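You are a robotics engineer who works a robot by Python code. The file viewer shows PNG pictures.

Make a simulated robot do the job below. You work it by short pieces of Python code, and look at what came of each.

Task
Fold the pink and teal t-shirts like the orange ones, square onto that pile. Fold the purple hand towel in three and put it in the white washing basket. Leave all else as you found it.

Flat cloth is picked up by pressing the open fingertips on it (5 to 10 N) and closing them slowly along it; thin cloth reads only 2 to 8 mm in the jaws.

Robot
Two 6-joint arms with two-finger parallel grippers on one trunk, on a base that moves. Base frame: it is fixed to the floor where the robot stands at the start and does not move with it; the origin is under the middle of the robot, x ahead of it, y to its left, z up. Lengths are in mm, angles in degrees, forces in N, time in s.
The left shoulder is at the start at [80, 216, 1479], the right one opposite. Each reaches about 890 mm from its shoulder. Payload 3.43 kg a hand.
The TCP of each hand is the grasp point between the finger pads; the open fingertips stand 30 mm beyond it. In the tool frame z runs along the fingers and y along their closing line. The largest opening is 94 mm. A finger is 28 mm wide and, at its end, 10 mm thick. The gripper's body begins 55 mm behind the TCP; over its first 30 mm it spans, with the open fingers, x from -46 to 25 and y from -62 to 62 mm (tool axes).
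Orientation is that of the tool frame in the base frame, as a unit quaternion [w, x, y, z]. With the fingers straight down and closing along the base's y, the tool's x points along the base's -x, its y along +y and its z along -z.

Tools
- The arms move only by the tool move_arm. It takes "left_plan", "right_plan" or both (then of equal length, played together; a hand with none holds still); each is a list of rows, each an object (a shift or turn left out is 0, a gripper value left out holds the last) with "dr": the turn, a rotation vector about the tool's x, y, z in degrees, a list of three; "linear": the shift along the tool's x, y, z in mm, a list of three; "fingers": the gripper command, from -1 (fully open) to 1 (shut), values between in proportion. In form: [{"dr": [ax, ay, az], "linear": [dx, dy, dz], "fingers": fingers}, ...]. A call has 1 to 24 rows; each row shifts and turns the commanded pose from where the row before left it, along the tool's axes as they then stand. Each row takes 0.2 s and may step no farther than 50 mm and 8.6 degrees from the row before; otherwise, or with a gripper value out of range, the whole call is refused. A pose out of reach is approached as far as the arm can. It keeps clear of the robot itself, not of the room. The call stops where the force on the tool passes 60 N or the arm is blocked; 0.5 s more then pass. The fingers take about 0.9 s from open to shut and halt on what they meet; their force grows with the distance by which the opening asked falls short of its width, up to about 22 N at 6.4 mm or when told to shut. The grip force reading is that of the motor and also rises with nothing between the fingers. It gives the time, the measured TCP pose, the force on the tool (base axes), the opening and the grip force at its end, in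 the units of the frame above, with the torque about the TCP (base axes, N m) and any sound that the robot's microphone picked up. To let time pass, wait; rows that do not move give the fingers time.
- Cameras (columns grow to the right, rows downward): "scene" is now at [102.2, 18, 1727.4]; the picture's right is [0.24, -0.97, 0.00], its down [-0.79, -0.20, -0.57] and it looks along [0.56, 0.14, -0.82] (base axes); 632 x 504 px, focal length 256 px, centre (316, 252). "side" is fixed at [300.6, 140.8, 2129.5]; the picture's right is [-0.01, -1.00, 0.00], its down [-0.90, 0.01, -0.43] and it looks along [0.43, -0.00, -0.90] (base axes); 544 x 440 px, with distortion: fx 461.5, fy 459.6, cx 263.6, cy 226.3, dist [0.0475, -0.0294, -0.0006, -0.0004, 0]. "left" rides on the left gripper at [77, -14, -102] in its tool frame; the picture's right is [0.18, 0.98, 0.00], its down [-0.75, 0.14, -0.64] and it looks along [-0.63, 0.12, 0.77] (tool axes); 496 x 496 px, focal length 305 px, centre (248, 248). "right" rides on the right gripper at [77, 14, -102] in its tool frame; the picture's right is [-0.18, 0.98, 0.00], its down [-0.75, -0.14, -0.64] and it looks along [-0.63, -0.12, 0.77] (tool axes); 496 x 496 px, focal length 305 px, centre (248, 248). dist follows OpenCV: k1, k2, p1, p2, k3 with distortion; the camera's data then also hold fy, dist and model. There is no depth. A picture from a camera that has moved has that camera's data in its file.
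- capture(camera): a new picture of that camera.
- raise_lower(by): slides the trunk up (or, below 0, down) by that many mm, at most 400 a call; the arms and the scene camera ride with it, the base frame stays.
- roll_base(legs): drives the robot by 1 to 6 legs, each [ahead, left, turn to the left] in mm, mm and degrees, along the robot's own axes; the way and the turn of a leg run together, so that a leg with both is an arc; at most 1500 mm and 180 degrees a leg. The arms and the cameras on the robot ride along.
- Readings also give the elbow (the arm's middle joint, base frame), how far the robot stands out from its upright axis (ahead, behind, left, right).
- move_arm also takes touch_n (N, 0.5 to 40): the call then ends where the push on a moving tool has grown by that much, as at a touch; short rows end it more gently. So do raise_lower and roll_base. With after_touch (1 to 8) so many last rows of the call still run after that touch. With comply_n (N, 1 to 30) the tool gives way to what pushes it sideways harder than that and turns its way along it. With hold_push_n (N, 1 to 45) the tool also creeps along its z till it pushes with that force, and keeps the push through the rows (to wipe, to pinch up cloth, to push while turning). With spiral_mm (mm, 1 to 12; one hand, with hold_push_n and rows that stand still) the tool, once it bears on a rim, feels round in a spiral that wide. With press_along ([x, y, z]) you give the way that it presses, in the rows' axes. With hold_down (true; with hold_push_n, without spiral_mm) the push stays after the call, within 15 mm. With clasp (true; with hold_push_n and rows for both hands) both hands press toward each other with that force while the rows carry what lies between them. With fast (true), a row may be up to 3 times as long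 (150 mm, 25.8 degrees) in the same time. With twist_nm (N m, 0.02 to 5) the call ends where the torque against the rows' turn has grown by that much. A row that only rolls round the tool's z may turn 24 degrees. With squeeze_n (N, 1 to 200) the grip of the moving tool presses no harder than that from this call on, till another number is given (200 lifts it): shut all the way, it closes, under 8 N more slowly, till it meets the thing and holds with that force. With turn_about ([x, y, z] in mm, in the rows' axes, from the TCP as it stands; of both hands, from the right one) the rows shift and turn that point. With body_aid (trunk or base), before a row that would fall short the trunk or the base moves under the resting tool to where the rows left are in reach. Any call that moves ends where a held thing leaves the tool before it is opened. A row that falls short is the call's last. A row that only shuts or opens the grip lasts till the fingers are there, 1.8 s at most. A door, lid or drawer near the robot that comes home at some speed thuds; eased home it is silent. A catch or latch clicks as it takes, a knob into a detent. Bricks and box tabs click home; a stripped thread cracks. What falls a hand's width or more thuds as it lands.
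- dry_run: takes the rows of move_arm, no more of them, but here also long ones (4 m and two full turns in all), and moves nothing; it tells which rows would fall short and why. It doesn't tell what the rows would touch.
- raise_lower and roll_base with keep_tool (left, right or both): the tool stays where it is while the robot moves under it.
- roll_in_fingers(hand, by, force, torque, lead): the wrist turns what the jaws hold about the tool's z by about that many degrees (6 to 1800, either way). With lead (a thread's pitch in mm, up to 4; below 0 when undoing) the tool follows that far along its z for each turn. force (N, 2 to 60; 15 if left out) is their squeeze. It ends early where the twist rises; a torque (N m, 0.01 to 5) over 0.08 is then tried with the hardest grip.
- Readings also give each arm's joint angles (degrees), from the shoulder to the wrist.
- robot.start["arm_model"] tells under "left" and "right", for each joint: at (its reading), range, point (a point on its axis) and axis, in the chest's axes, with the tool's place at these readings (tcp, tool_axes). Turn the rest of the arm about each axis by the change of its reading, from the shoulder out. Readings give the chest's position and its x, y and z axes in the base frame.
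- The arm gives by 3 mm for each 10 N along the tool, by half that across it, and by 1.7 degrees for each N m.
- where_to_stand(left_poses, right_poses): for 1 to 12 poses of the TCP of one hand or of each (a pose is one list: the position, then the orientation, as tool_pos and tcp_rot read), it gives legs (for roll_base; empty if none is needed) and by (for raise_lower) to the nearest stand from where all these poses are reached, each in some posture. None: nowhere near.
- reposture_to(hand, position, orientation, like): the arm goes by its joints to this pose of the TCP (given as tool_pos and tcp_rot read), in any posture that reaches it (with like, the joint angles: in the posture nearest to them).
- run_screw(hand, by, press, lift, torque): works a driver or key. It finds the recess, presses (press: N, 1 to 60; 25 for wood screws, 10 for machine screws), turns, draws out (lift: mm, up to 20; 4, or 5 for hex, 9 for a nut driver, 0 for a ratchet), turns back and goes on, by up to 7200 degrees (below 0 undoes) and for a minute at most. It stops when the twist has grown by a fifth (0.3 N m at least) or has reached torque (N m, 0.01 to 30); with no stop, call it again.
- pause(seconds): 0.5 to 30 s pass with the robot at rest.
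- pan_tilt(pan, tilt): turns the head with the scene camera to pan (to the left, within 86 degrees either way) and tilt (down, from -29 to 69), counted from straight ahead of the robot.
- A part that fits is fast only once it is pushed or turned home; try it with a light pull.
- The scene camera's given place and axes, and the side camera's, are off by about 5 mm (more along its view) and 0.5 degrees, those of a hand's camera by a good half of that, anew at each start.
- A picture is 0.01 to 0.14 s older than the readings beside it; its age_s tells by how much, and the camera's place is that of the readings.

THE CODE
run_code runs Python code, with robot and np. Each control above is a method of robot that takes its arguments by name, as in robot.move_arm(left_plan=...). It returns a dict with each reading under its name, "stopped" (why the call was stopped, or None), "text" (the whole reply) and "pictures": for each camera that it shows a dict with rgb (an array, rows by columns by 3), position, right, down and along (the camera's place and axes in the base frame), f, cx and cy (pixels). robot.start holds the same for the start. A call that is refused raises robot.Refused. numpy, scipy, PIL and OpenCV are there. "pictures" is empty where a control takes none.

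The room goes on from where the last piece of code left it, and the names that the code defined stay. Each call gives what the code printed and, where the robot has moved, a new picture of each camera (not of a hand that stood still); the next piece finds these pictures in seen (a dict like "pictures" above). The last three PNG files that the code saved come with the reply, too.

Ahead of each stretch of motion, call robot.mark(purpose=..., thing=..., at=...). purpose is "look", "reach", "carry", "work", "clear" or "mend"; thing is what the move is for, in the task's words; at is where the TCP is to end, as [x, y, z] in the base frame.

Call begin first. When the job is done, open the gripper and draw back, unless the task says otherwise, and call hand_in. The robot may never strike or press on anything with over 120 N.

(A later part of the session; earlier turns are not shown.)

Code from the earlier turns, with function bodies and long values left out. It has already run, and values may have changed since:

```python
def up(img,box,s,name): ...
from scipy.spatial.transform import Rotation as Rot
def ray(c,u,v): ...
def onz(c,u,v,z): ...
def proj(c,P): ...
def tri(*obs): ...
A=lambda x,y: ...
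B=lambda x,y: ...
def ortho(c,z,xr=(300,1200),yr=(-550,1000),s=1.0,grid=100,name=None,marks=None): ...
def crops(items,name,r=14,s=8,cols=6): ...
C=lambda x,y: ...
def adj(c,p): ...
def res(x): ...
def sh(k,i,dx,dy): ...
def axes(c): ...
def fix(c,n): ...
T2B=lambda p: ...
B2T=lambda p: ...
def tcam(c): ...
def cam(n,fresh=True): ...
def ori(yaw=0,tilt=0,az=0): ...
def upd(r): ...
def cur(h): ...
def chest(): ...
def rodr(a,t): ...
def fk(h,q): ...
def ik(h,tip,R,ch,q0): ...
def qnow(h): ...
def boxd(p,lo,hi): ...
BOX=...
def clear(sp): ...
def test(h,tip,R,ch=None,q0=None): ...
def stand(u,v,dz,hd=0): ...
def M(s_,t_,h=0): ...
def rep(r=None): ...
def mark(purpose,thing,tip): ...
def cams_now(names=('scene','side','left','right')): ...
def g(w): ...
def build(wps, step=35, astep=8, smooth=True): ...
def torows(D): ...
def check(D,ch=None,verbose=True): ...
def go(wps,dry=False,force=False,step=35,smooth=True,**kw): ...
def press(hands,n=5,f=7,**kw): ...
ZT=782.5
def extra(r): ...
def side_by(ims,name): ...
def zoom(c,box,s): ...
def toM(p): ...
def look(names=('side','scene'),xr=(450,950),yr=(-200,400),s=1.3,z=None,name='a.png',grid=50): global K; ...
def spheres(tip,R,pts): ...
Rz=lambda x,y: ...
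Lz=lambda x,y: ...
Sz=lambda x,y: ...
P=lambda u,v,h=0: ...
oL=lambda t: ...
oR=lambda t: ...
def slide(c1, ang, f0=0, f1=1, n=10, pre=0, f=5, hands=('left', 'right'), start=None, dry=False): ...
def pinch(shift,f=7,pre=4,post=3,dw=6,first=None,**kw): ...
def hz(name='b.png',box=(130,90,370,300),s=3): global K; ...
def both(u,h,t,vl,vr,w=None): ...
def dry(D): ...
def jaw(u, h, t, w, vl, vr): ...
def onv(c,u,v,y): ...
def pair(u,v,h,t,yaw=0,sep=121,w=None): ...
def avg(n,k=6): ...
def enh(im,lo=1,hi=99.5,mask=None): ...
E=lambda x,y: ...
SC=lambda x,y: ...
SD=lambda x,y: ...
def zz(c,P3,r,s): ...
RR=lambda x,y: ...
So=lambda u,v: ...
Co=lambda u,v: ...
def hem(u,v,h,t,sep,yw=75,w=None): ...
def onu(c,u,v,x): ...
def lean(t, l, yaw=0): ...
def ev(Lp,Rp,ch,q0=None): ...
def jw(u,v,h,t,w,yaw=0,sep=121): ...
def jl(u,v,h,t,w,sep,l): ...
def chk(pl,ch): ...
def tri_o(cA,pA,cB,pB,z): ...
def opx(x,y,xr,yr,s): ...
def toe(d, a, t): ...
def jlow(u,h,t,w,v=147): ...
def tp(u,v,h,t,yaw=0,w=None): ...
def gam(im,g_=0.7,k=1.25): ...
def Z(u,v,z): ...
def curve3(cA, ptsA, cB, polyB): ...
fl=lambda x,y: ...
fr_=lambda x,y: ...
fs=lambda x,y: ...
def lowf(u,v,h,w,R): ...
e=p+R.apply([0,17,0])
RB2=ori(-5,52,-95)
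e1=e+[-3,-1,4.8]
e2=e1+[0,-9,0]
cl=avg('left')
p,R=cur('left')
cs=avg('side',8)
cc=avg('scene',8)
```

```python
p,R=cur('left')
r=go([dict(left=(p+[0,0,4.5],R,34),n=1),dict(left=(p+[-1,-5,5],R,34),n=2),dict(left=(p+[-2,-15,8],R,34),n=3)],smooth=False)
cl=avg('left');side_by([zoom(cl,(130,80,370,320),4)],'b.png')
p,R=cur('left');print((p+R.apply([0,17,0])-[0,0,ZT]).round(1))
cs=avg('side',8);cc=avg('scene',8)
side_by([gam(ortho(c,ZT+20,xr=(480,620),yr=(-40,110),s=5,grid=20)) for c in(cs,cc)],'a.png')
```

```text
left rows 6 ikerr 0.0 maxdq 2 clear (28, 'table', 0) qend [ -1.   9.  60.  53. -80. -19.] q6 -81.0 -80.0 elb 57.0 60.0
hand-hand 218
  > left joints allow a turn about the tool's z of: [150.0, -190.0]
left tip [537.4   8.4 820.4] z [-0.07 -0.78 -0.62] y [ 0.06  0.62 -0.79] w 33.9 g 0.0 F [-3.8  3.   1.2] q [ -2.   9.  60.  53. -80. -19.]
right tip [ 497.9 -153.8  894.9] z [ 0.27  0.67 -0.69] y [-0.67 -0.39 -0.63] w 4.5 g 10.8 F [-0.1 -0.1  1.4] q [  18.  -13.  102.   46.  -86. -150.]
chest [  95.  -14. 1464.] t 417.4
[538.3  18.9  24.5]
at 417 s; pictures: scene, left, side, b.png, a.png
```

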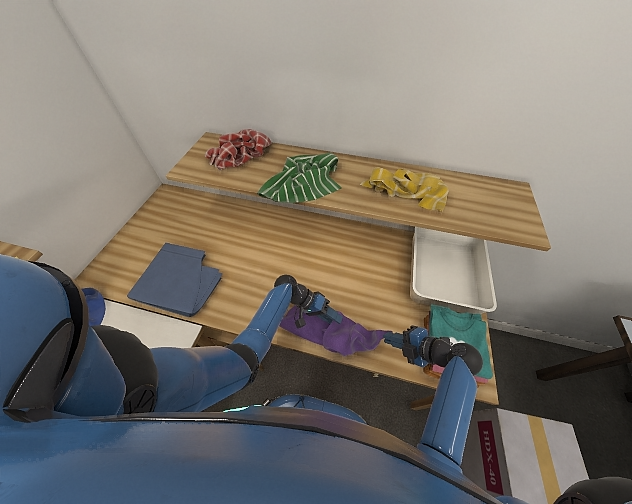

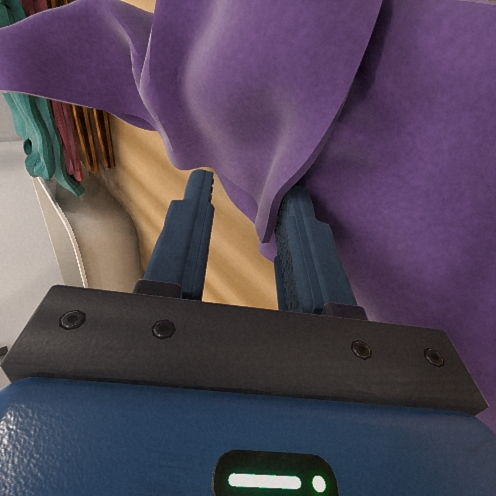

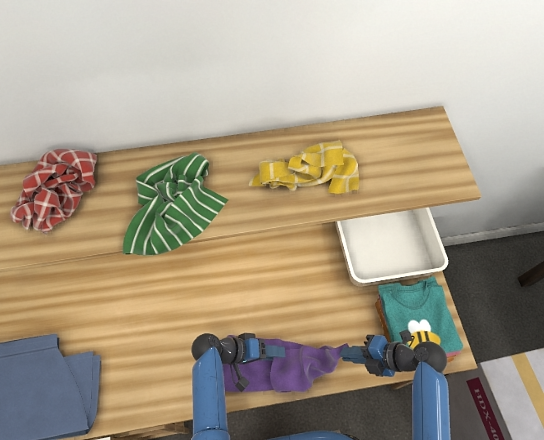

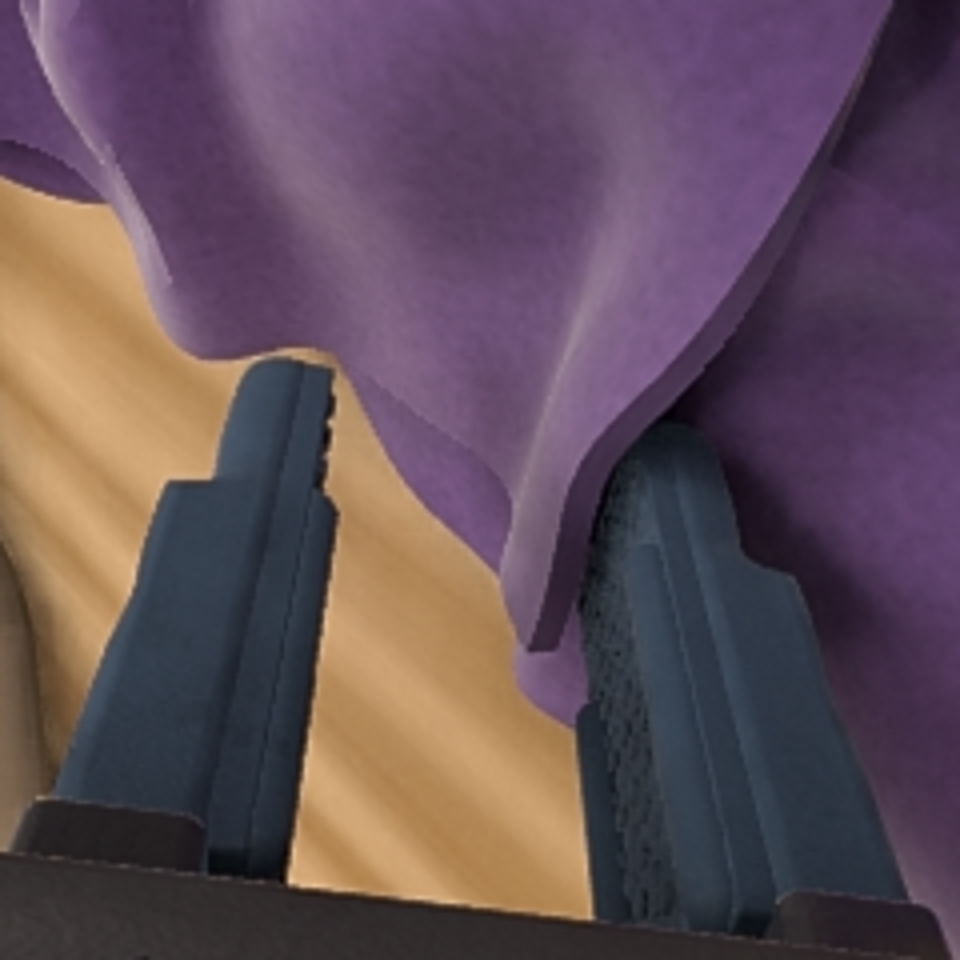

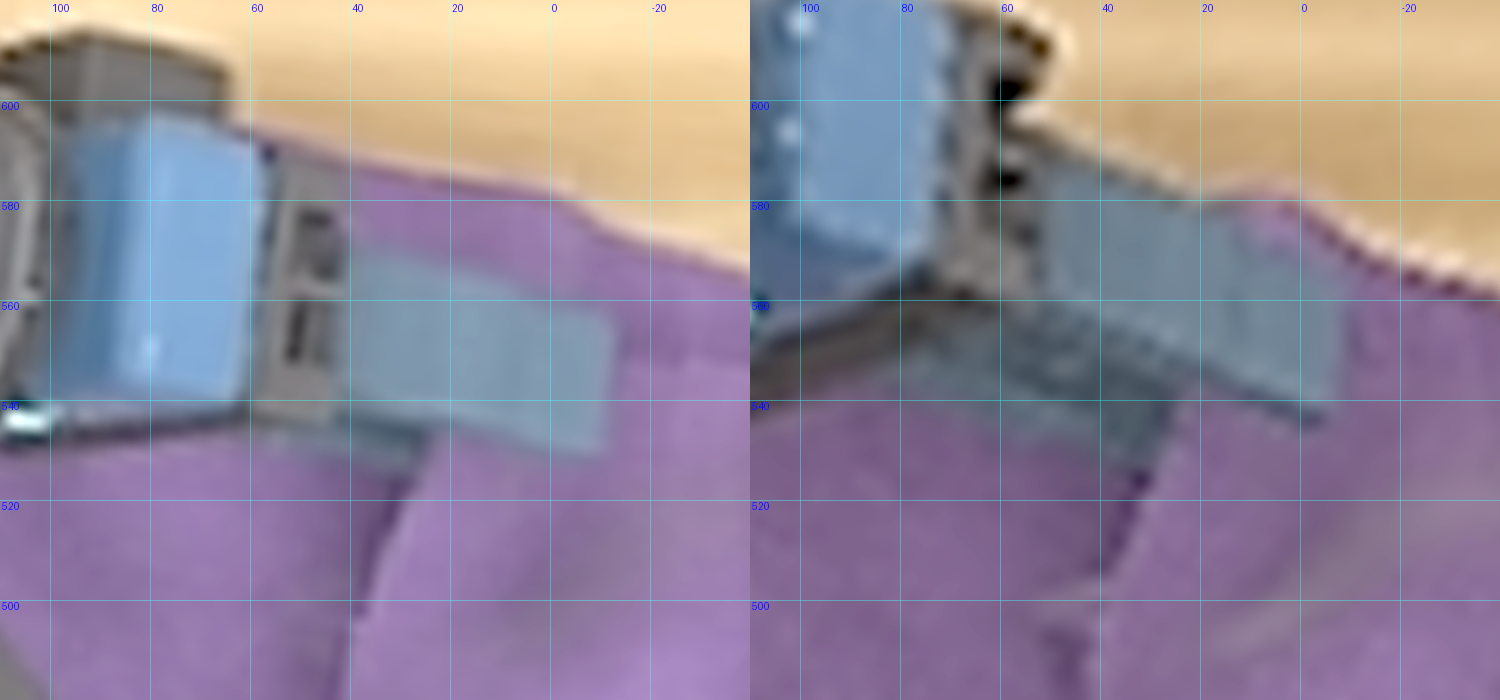

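```python
p,R=cur('left');e=p+R.apply([0,17,0])
RB3=ori(-12,63,-102)
e1=e+[-1,-8,-3];e2=e1+[-2,-10,0]
r=go([dict(left=(e1-RB3.apply([0,17,0]),RB3,34),n=3),dict(left=(e2-RB3.apply([0,17,0]),RB3,34),n=2)],smooth=False)
cl=avg('left');side_by([zoom(cl,(130,80,370,320),4)],'b.png')
p,R=cur('left');print((p+R.apply([0,17,0])-[0,0,ZT]).round(1))
cs=avg('side',8);cc=avg('scene',8)
side_by([gam(ortho(c,ZT+20,xr=(480,620),yr=(-60,90),s=5,grid=20)) for c in(cs,cc)],'a.png')
```

```text
left rows 5 ikerr 0.0 maxdq 12 clear (11, 'table', 3) qend [ -1.  21.  33.  62. -83. -36.] q6 -84.0 -80.0 elb 32.0 60.0
hand-hand 217
  > left joints allow a turn about the tool's z of: [130.0, -210.0]
left tip [534.1  -5.7 818.9] z [-0.18 -0.87 -0.46] y [ 0.1   0.44 -0.89] w 33.9 g 0.0 F [-2.4  3.5  2.9] q [ -0.  21.  34.  62. -83. -36.]
right tip [ 497.9 -153.8  894.7] z [ 0.27  0.67 -0.7 ] y [-0.67 -0.39 -0.63] w 4.5 g 10.8 F [-1.1  0.2  1.1] q [  18.  -13.  102.   46.  -86. -150.]
chest [  96.  -14. 1464.] t 418.9
[535.7   1.9  21.3]
at 419 s; pictures: scene, left, side, b.png, a.png
```

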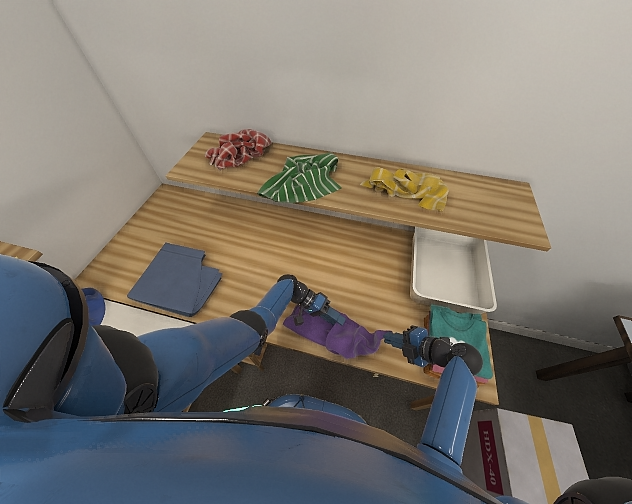

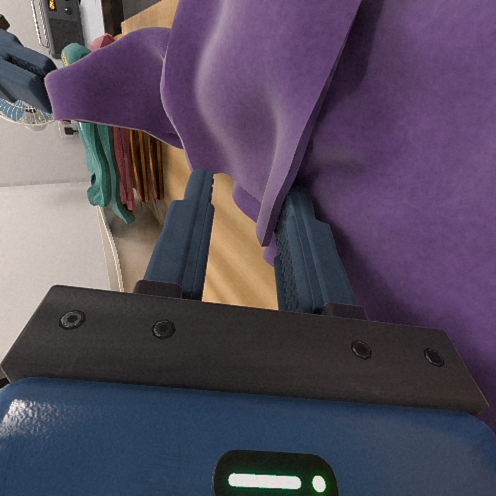

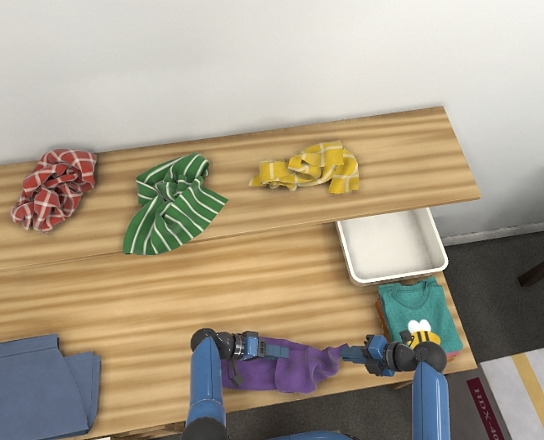

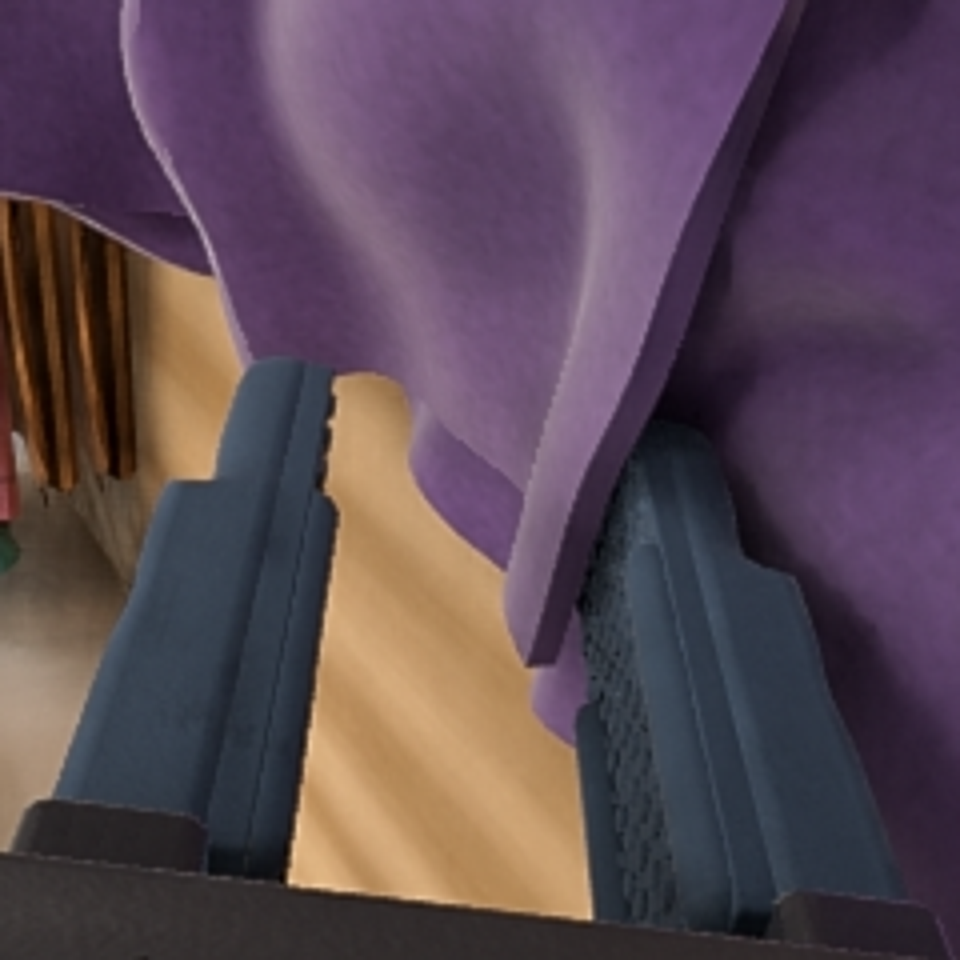

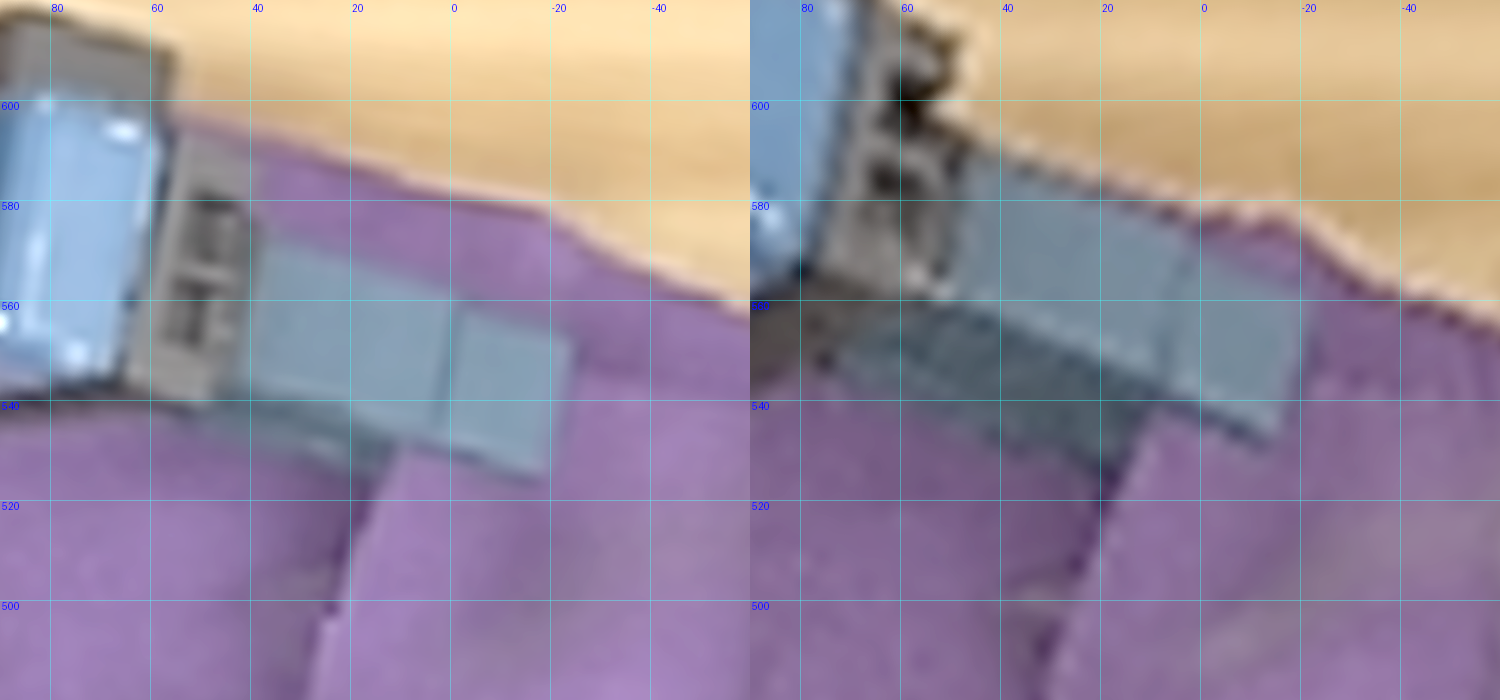

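```python
p,R=cur('left')
r=go([dict(left=(p+[0,-2,11],R,34),n=1),dict(left=(p+[-3,-17,7],R,30),n=2)],smooth=False)
cl=avg('left');side_by([zoom(cl,(130,80,370,320),4)],'b.png')
p,R=cur('left');print((p+R.apply([0,15,0])-[0,0,ZT]).round(1))
cs=avg('side',8);cc=avg('scene',8)
side_by([gam(ortho(c,ZT+25,xr=(480,620),yr=(-80,70),s=5,grid=20)) for c in(cs,cc)],'a.png')
```

```text
left rows 3 ikerr 0.0 maxdq 7 clear (11, 'table', 0) qend [ -3.  19.  39.  62. -83. -33.] q6 -85.0 -83.0 elb 34.0 41.0
hand-hand 206
  > left joints allow a turn about the tool's z of: [140.0, -200.0]
left tip [531.  -23.2 825.5] z [-0.18 -0.87 -0.46] y [ 0.1   0.44 -0.89] w 30.1 g 0.0 F [-0.9  3.1  4.2] q [ -3.  18.  40.  62. -83. -32.]
right tip [ 498.2 -154.   894.6] z [ 0.27  0.67 -0.7 ] y [-0.67 -0.39 -0.63] w 4.5 g 10.7 F [-0.9 -0.1  1.1] q [  18.  -13.  102.   46.  -86. -150.]
chest [  96.  -15. 1464.] t 420.0
[532.4 -16.6  29.7]
at 420 s; pictures: scene, left, side, b.png, a.png
```

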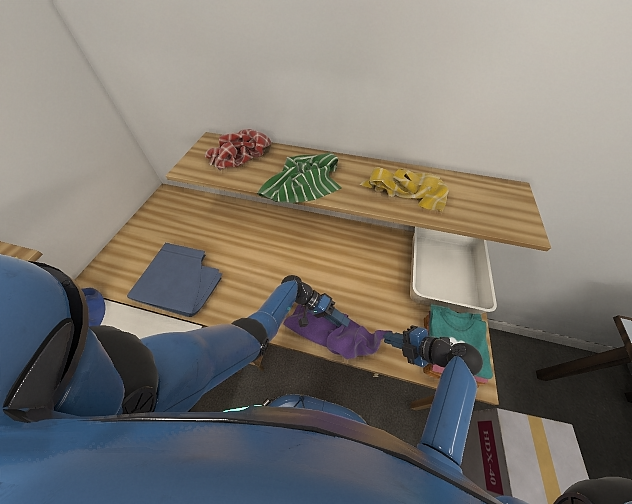

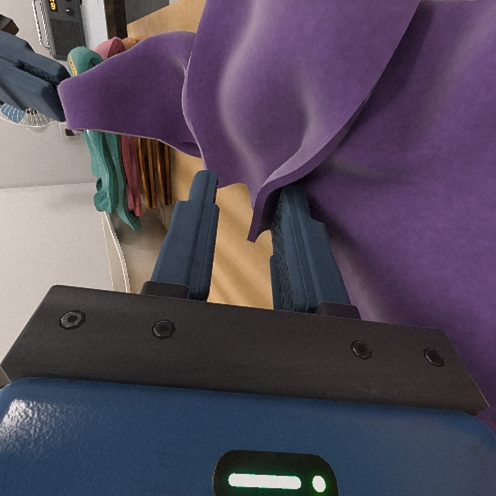

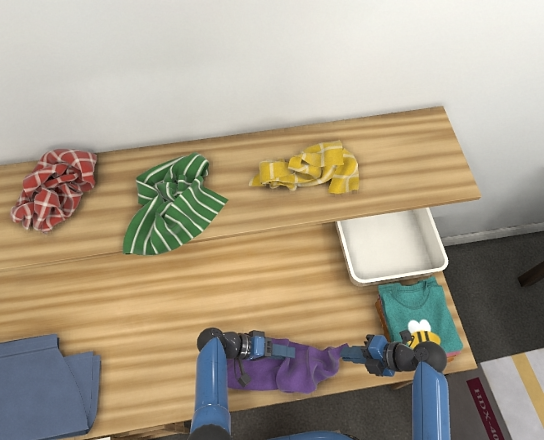

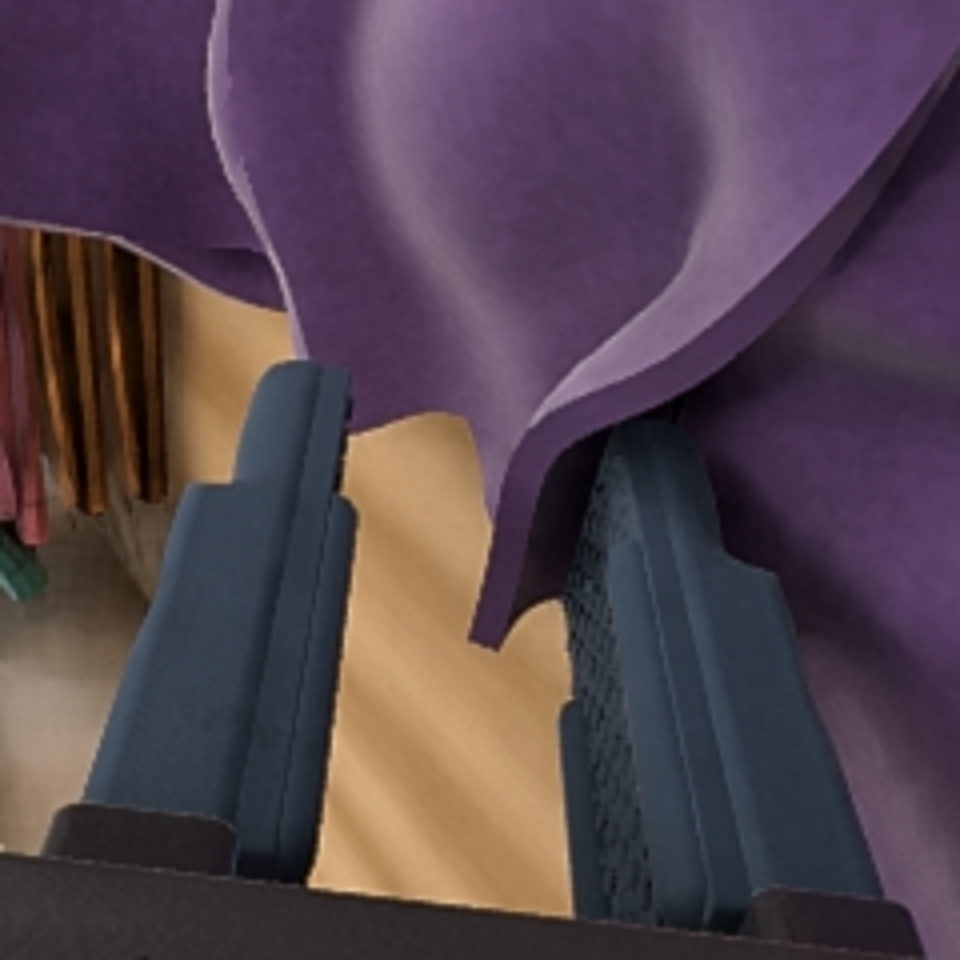

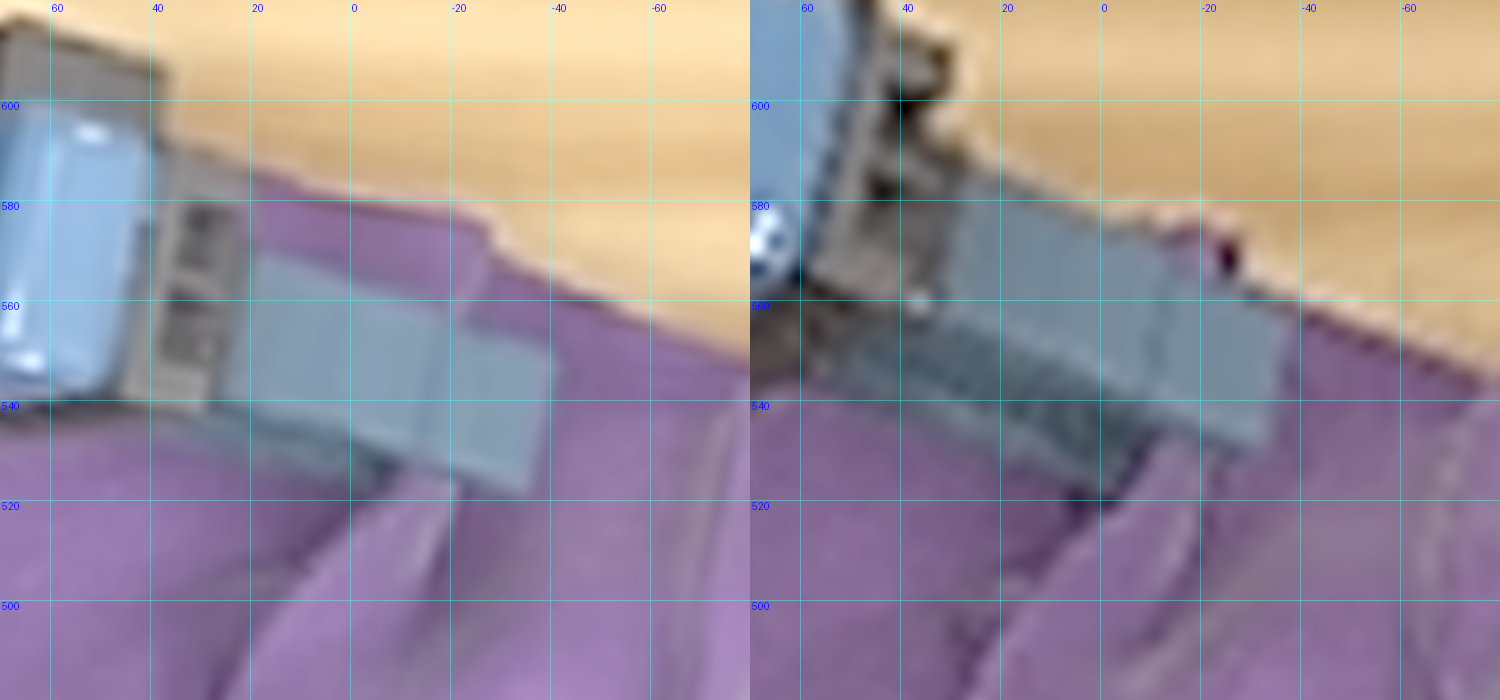

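```python
p,R=cur('left');e=p+R.apply([0,15,0])
r=go([dict(left=(e-R.apply([0,6,0]),R,12),n=3),dict(left=(e-R.apply([0,2,0]),R,0),n=2),dict(left=(None,None,0),n=4)],smooth=False)
cl=avg('left');side_by([zoom(cl,(130,80,370,320),4)],'b.png')
```

```text
left rows 9 ikerr 0.0 maxdq 2 clear (6, 'table', 5) qend [ -2.  22.  31.  63. -81. -37.] q6 -83.0 -81.0 elb 31.0 39.0
hand-hand 206
  > left_mean force: [-2.52, 1.55, 3.51]
  > right_mean force: [-0.99, -0.14, 1.2]
  > left joints allow a turn about the tool's z of: [130.0, -210.0]
left tip [532.2 -17.2 814.8] z [-0.18 -0.87 -0.45] y [ 0.09  0.44 -0.89] w 3.1 g 11.7 F [-2.2  2.2  3.3] q [ -2.  22.  31.  63. -81. -37.]
right tip [ 498.  -153.8  894.7] z [ 0.27  0.67 -0.7 ] y [-0.67 -0.39 -0.63] w 4.5 g 10.2 F [-1.  -0.   1.2] q [  18.  -13.  102.   46.  -86. -150.]
chest [  96.  -14. 1464.] t 422.7
at 423 s; pictures: scene, left, side, b.png
```

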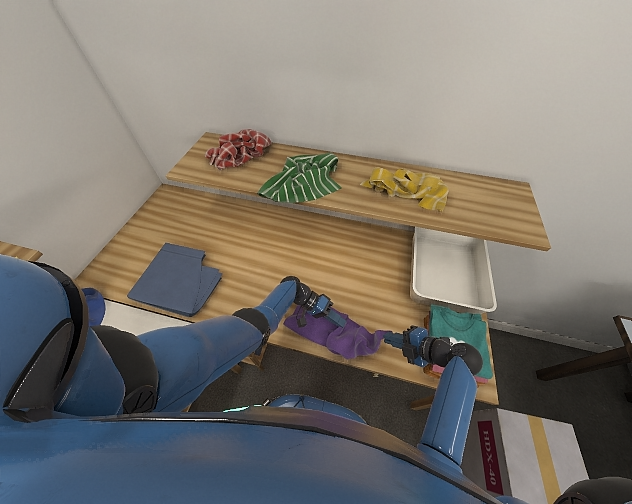

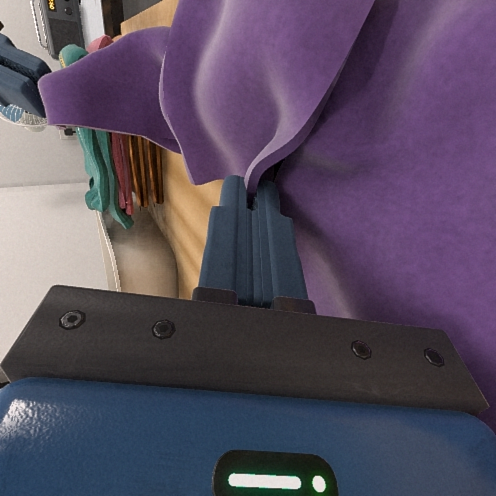

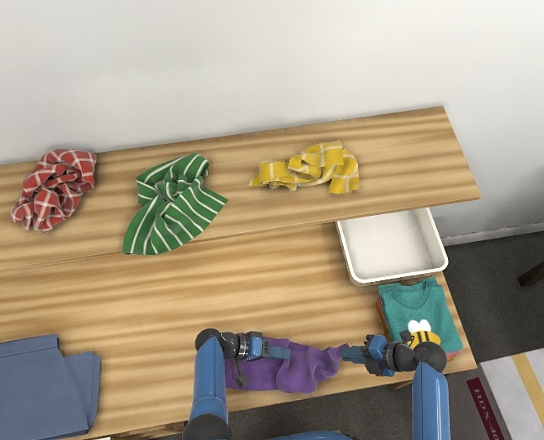

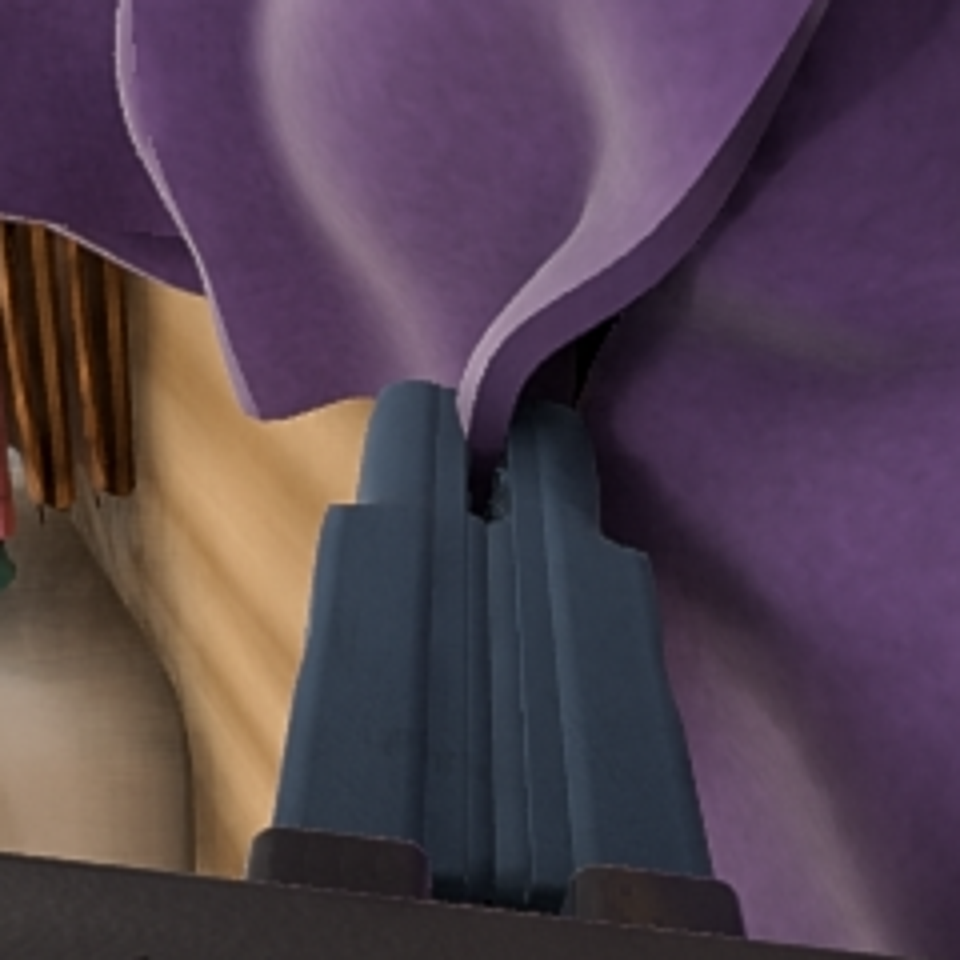

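```python
def zr(az,tilt,roll):
    # left clamp: fingers toward az, tilt from vertical; roll 0 = camera on near side, 90 = camera below
    R0_=ori(az+90,tilt,az)
    return R0_*Rot.from_euler('z',roll,degrees=True)
print(zr(-102,63,0).apply([1,0,0]).round(2),zr(-102,63,60).apply([1,0,0]).round(2))
ch=chest()
for u,h in((560,250),(600,400),(640,530),(730,530),(730,480),(600,350),(500,250),(430,165),(500,130),(580,30)):
    print('---',u,h)
    for az,t,ro in((-90,65,60),(-75,65,60),(-60,65,60),(-60,75,60),(-75,60,20)):
        print('  L',az,t,ro,test('left',P(u,105,h),zr(az,t,ro)))
    for y,t,az in((100,66,18),(110,55,35),(110,45,50),(100,30,70),(95,20,120)):
        print('  R',y,t,az,test('right',P(u,-140,h),ori(y,t,az)))
```

```text
.]), np.float64(76.7), (188, 'shelf'))
  R 95 20 120 (array([  -0.,   37.,  109.,   37., -115.,  -63.]), np.float64(177.2), (153, 'shelf'))
--- 640 530
  L -90 65 60 (array([  14.,   36.,  103.,   83., -115.,  -15.]), np.float64(13.3), (175, 'green'))
  L -75 65 60 (array([  15.,   30.,  115.,   75., -110.,   -7.]), np.float64(0.0), (187, 'green'))
  L -60 65 60 (array([  14.,   25.,  127.,   64., -104.,    2.]), np.float64(0.0), (202, 'green'))
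  L -60 75 60 (array([ 16.,  19., 126.,  70., -94.,  -4.]), np.float64(0.0), (188, 'green'))
  L -75 60 20 (array([  13.,   33.,  116.,   72., -115.,   35.]), np.float64(0.0), (187, 'green'))
  R 100 66 18 (array([ -5.,  13., 147.,  12., -95., -86.]), np.float64(0.8), (280, 'shelf'))
  R 110 55 35 (array([   4.,   25.,  140.,   34., -112.,  -86.]), np.float64(0.0), (283, 'shelf'))
  R 110 45 50 (array([   6.,   34.,  130.,   46., -115.,  -76.]), np.float64(48.9), (270, 'shelf'))
  R 100 30 70 (array([   5.,   46.,  117.,   51., -115.,  -58.]), np.float64(134.3), (272, 'shelf'))
  R 95 20 120 (array([   2.,   58.,   97.,   52., -115.,  -49.]), np.float64(216.0), (251, 'shelf'))
--- 730 530
  L -90 65 60 (array([  12.,   48.,   80.,   76., -114.,  -28.]), np.float64(0.0), (146, 'green'))
  L -75 65 60 (array([  12.,   40.,   95.,   70., -106.,  -17.]), np.float64(0.0), (162, 'green'))
  L -60 65 60 (array([ 11.,  34., 108.,  60., -99.,  -6.]), np.float64(0.0), (166, 'green'))
  L -60 75 60 (array([ 13.,  29., 108.,  67., -90., -11.]), np.float64(0.0), (148, 'green'))
  L -75 60 20 (array([  11.,   42.,   95.,   66., -109.,   24.]), np.float64(0.0), (152, 'green'))
  R 100 66 18 (array([ -4.,  22., 130.,  13., -87., -88.]), np.float64(0.0), (212, 'shelf'))
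  R 110 55 35 (array([   3.,   32.,  122.,   31., -104.,  -91.]), np.float64(0.0), (223, 'shelf'))
  R 110 45 50 (array([   5.,   41.,  111.,   40., -115.,  -85.]), np.float64(2.8), (230, 'shelf'))
  R 100 30 70 (array([   3.,   53.,   95.,   39., -115.,  -72.]), np.float64(78.2), (239, 'shelf'))
  R 95 20 120 (array([  -1.,   66.,   71.,   30., -115.,  -71.]), np.float64(138.6), (238, 'wall'))
--- 730 480
  L -90 65 60 (array([  12.,   44.,   78.,   73., -112.,  -35.]), np.float64(0.0), (102, 'green'))
  L -75 65 60 (array([  12.,   36.,   93.,   69., -103.,  -23.]), np.float64(0.0), (112, 'green'))
  L -60 65 60 (array([ 11.,  29., 106.,  59., -95., -12.]), np.float64(0.0), (118, 'green'))
  L -60 75 60 (array([ 13.,  25., 105.,  68., -87., -18.]), np.float64(0.0), (100, 'green'))
  L -75 60 20 (array([  11.,   37.,   94.,   64., -107.,   18.]), np.float64(0.0), (103, 'green'))
  R 100 66 18 (array([ -4.,  15., 128.,  13., -78., -91.]), np.float64(0.0), (178, 'shelf'))
  R 110 55 35 (array([  3.,  26., 121.,  31., -97., -95.]), np.float64(0.0), (185, 'shelf'))
  R 110 45 50 (array([   5.,   35.,  110.,   38., -110.,  -90.]), np.float64(0.0), (183, 'shelf'))
  R 100 30 70 (array([   3.,   46.,   95.,   36., -115.,  -77.]), np.float64(55.5), (191, 'shelf'))
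  R 95 20 120 (array([  -1.,   60.,   72.,   27., -115.,  -74.]), np.float64(118.1), (190, 'shelf'))
--- 600 350
  L -90 65 60 (array([  15.,   17.,   99.,   72., -113.,  -41.]), np.float64(0.0), (80, 'green'))
  L -75 65 60 (array([  16.,    8.,  110.,   68., -103.,  -34.]), np.float64(0.0), (109, 'green'))
  L -60 65 60 (array([ 15.,   0., 120.,  61., -91., -26.]), np.float64(0.0), (138, 'green'))
  L -60 75 60 (array([ 18.,  -2., 116.,  71., -85., -34.]), np.float64(0.0), (140, 'green'))
  L -75 60 20 (array([  15.,   10.,  112.,   64., -105.,    8.]), np.float64(0.0), (129, 'green'))
  R 100 66 18 (array([ -6., -18., 136.,  14., -54., -95.]), np.float64(0.0), (238, 'shelf'))
  R 110 55 35 (array([   5.,   -7.,  135.,   32.,  -82., -105.]), np.float64(0.0), (216, 'shelf'))
  R 110 45 50 (array([   7.,    4.,  129.,   37., -102.,  -98.]), np.float64(0.0), (191, 'shelf'))
  R 100 30 70 (array([   3.,   17.,  120.,   35., -115.,  -80.]), np.float64(38.2), (156, 'shelf'))
  R 95 20 120 (array([  -1.,   30.,  106.,   29., -115.,  -71.]), np.float64(136.9), (117, 'shelf'))
--- 500 250
  L -90 65 60 (array([  20.,   -2.,  104.,   68., -113.,  -57.]), np.float64(0.0), (186, 'green'))
  L -75 65 60 (array([  22.,  -10.,  112.,   67., -101.,  -52.]), np.float64(0.0), (214, 'green'))
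  L -60 65 60 (array([ 22., -19., 120.,  64., -87., -47.]), np.float64(0.0), (222, 'table'))
  L -60 75 60 (array([ 25., -19., 113.,  75., -86., -55.]), np.float64(0.0), (196, 'table'))
  L -75 60 20 (array([  20.,  -10.,  115.,   62., -102.,   -9.]), np.float64(0.0), (236, 'table'))
  R 100 66 18 (array([-11., -38., 130.,  15., -26., -98.]), np.float64(0.0), (222, 'table'))
  R 110 55 35 (array([   7.,  -30.,  133.,   38.,  -62., -123.]), np.float64(0.0), (245, 'table'))
  R 110 45 50 (array([  10.,  -20.,  132.,   38.,  -87., -113.]), np.float64(0.0), (265, 'shelf'))
  R 100 30 70 (array([   4.,   -7.,  128.,   31., -110.,  -90.]), np.float64(0.0), (224, 'shelf'))
  R 95 20 120 (array([  -3.,    7.,  118.,   24., -115.,  -77.]), np.float64(84.2), (184, 'shelf'))
--- 430 165
  L -90 65 60 (array([  24.,  -11.,   98.,   62., -111.,  -74.]), np.float64(0.0), (137, 'table'))
  L -75 65 60 (array([  28.,  -19.,  105.,   64., -100.,  -70.]), np.float64(0.0), (147, 'table'))
  L -60 65 60 (array([ 30., -28., 110.,  65., -87., -67.]), np.float64(0.0), (161, 'table'))
  L -60 75 60 (array([ 35., -26., 102.,  74., -91., -75.]), np.float64(0.0), (138, 'table'))
  L -75 60 20 (array([ 26., -20., 108.,  59., -99., -27.]), np.float64(0.0), (151, 'table'))
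  R 100 66 18 (array([-25., -45., 116., -54.,  -8., -26.]), np.float64(0.0), (164, 'table'))
  R 110 55 35 (array([  12.,  -41.,  122.,   51.,  -50., -145.]), np.float64(0.0), (180, 'table'))
  R 110 45 50 (array([  14.,  -33.,  125.,   42.,  -73., -130.]), np.float64(0.0), (196, 'table'))
  R 100 30 70 (array([   6.,  -22.,  125.,   29.,  -94., -101.]), np.float64(0.0), (223, 'table'))
  R 95 20 120 (array([  -4.,   -9.,  117.,   20., -115.,  -83.]), np.float64(7.6), (226, 'basket'))
--- 500 130
  L -90 65 60 (array([  20.,    0.,   80.,   61., -103.,  -78.]), np.float64(0.0), (101, 'table'))
  L -75 65 60 (array([ 22.,  -8.,  89.,  64., -92., -72.]), np.float64(0.0), (101, 'table'))
  L -60 65 60 (array([ 22., -17.,  96.,  66., -78., -66.]), np.float64(0.0), (103, 'table'))
  L -60 75 60 (array([ 25., -15.,  87.,  77., -81., -76.]), np.float64(0.0), (77, 'table'))
  L -75 60 20 (array([ 20.,  -9.,  93.,  60., -91., -28.]), np.float64(0.0), (116, 'table'))
  R 100 66 18 (array([ -11.,  -33.,  105.,   46.,   -9., -131.]), np.float64(0.0), (104, 'table'))
  R 110 55 35 (array([   7.,  -29.,  111.,   49.,  -47., -140.]), np.float64(0.0), (126, 'table'))
  R 110 45 50 (array([  10.,  -21.,  112.,   41.,  -69., -127.]), np.float64(0.0), (149, 'table'))
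  R 100 30 70 (array([   4.,  -11.,  110.,   29.,  -90., -102.]), np.float64(0.0), (183, 'table'))
  R 95 20 120 (array([  -3.,    1.,  101.,   19., -110.,  -86.]), np.float64(0.0), (155, 'basket'))
--- 580 30
  L -90 65 60 (array([  16.,   28.,   19.,   61.,  -83., -105.]), np.float64(10.6), (1, 'table'))
  L -75 65 60 (array([ 17.,  15.,  41.,  68., -78., -93.]), np.float64(0.0), (1, 'table'))
  L -60 65 60 (array([ 16.,   3.,  57.,  74., -67., -84.]), np.float64(0.0), (1, 'table'))
  L -60 75 60 (array([  19.,   10.,   38.,   86.,  -72., -100.]), np.float64(0.0), (-25, 'table'))
  L -75 60 20 (array([ 16.,  11.,  50.,  63., -77., -46.]), np.float64(0.0), (16, 'table'))
  R 100 66 18 (array([  -6.,  -14.,   74.,  117.,  -12., -172.]), np.float64(112.1), (0, 'table'))
  R 110 55 35 (array([   5.,  -11.,   79.,   61.,  -37., -156.]), np.float64(0.0), (25, 'table'))
  R 110 45 50 (array([   7.,   -5.,   80.,   46.,  -56., -138.]), np.float64(0.0), (49, 'table'))
  R 100 30 70 (array([   3.,    3.,   77.,   30.,  -73., -110.]), np.float64(0.0), (68, 'basket'))
  R 95 20 120 (array([ -2.,  17.,  63.,  18., -89., -94.]), np.float64(0.0), (52, 'basket'))
at 423 s; pictures: none, as the robot has not moved
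```

```python
print(zr(-102,63,0).apply([1,0,0]).round(2),zr(-102,63,60).apply([1,0,0]).round(2),zr(-102,63,-60).apply([1,0,0]).round(2))
print(cur('left')[1].apply([1,0,0]).round(2))
print(BOX)
```

```text
[-0.98  0.21 -0.  ] [-0.41  0.49 -0.77] [-0.57 -0.28  0.77]
[-0.98  0.21 -0.  ]
{'shelf': ([781, -537, 1110], [1070, 1100, 1137]), 'table': ([415, -537, 750], [1070, 1100, 782.5]), 'wall': ([1065, -2000, 0], [1200, 2000, 2500]), 'basket': ([682, -522, 782.5], [1042, -230, 883.5]), 'green': ([758, 150, 1120], [800, 345, 1150])}
at 423 s; pictures: none, as the robot has not moved
```

```python
mark('carry','purple hand towel',P(600,100,380))
wps=[dict(left=(P(540,10,120),zr(-92,63,12),0),right=(P(515,-150,160),ori(124,48,60),0)),
     dict(left=(P(600,95,380),zr(-68,66,55),0),right=(P(600,-140,380),ori(105,60,27),0))]
r=go(wps,step=30)
hz(box=(60,20,440,330),s=2)
```

```text
left rows 14 ikerr 0.0 maxdq 16 clear (7, 'table', 0) qend [ 15.   6. 119.  66. -98. -21.] q6 -98.0 -81.0 elb 31.0 119.0
right rows 14 ikerr 0.0 maxdq 5 clear (129, 'table', 0) qend [  1.  -9. 140.  25. -75. -99.] q6 -86.0 -73.0 elb 102.0 140.0
hand-hand 216
  > left joints allow a turn about the tool's z of: [150.0, -190.0]
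  > right joints allow a turn about the tool's z of: [270.0, -70.0]
left tip [ 600.4   94.4 1162.7] z [ 0.34 -0.85 -0.41] y [ 0.67  0.53 -0.52] w 2.8 g 11.1 F [-3.7  2.3  3. ] q [ 15.   6. 119.  66. -98. -20.]
right tip [ 599.2 -139.8 1163.1] z [ 0.77  0.4  -0.5 ] y [-0.53 -0.04 -0.85] w 4.2 g 11.2 F [-2.5 -0.5  0.6] q [  1. -10. 140.  25. -75. -99.]
chest [  96.  -14. 1464.] t 426.1
at 427 s; pictures: scene, right, left, side, b.png
```

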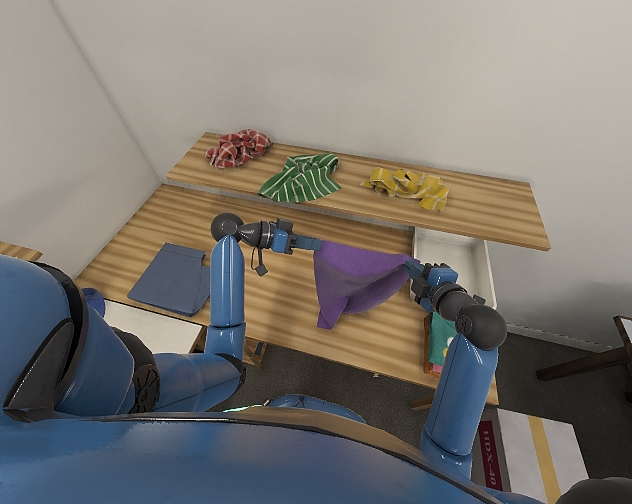

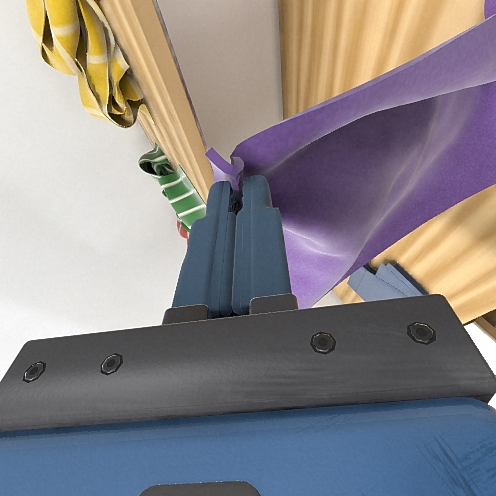

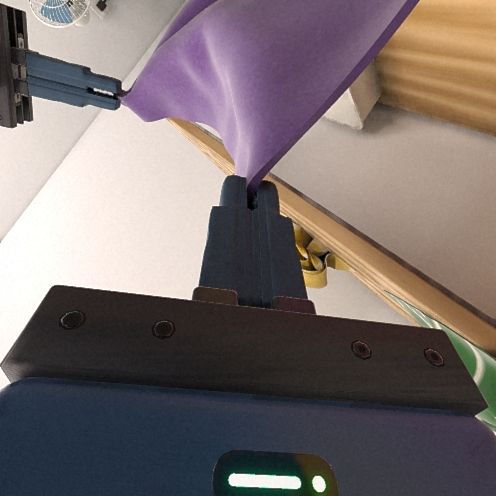

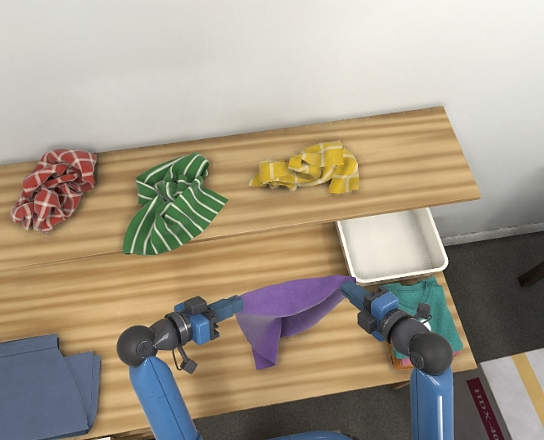

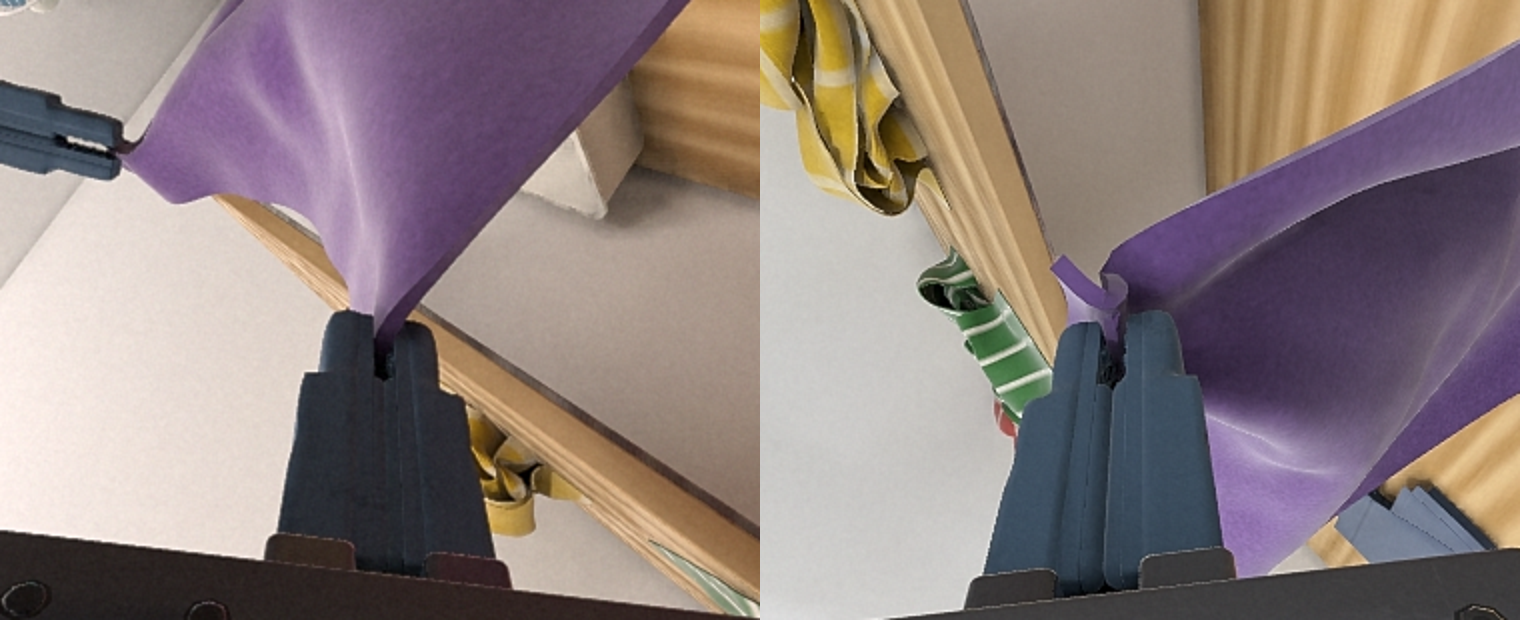

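```python
mark('carry','purple hand towel',P(680,105,550))
wps=[dict(left=(P(680,104,550),zr(-68,68,70),0),right=(P(680,-142,550),ori(103,64,22),0))]
r=go(wps,step=30)
robot.pause(seconds=1.0)
K=cams_now()
side_by([zoom(K['side'],(170,170,400,400),3),zoom(K['scene'],(260,160,490,390),3)],'a.png')
hz(box=(0,0,496,330),s=1.5)
```

```text
left rows 7 ikerr 0.0 maxdq 4 clear (126, 'green', 1) qend [  14.   33.  113.   71. -104.  -15.] q6 -104.0 -98.0 elb 113.0 119.0
right rows 7 ikerr 0.0 maxdq 5 clear (239, 'shelf', 0) qend [ -1.  23. 139.  18. -99. -87.] q6 -99.0 -75.0 elb 139.0 142.0
hand-hand 266
  > left joints allow a turn about the tool's z of: [150.0, -180.0]
  > right joints allow a turn about the tool's z of: [260.0, -80.0]
left tip [ 679.8  103.5 1331.8] z [ 0.34 -0.86 -0.38] y [ 0.82  0.47 -0.32] w 2.8 g 11.3 F [-4.5  1.7  3.3] q [  14.   33.  113.   71. -104.  -15.]
right tip [ 680.7 -141.8 1331.1] z [ 0.83  0.33 -0.44] y [-0.46 -0.02 -0.89] w 4.2 g 10.4 F [-1.3 -0.6  2.1] q [ -2.  23. 139.  18. -99. -87.]
chest [  96.  -14. 1464.] t 429.4
at 432 s; pictures: scene, right, left, side, a.png, b.png
```

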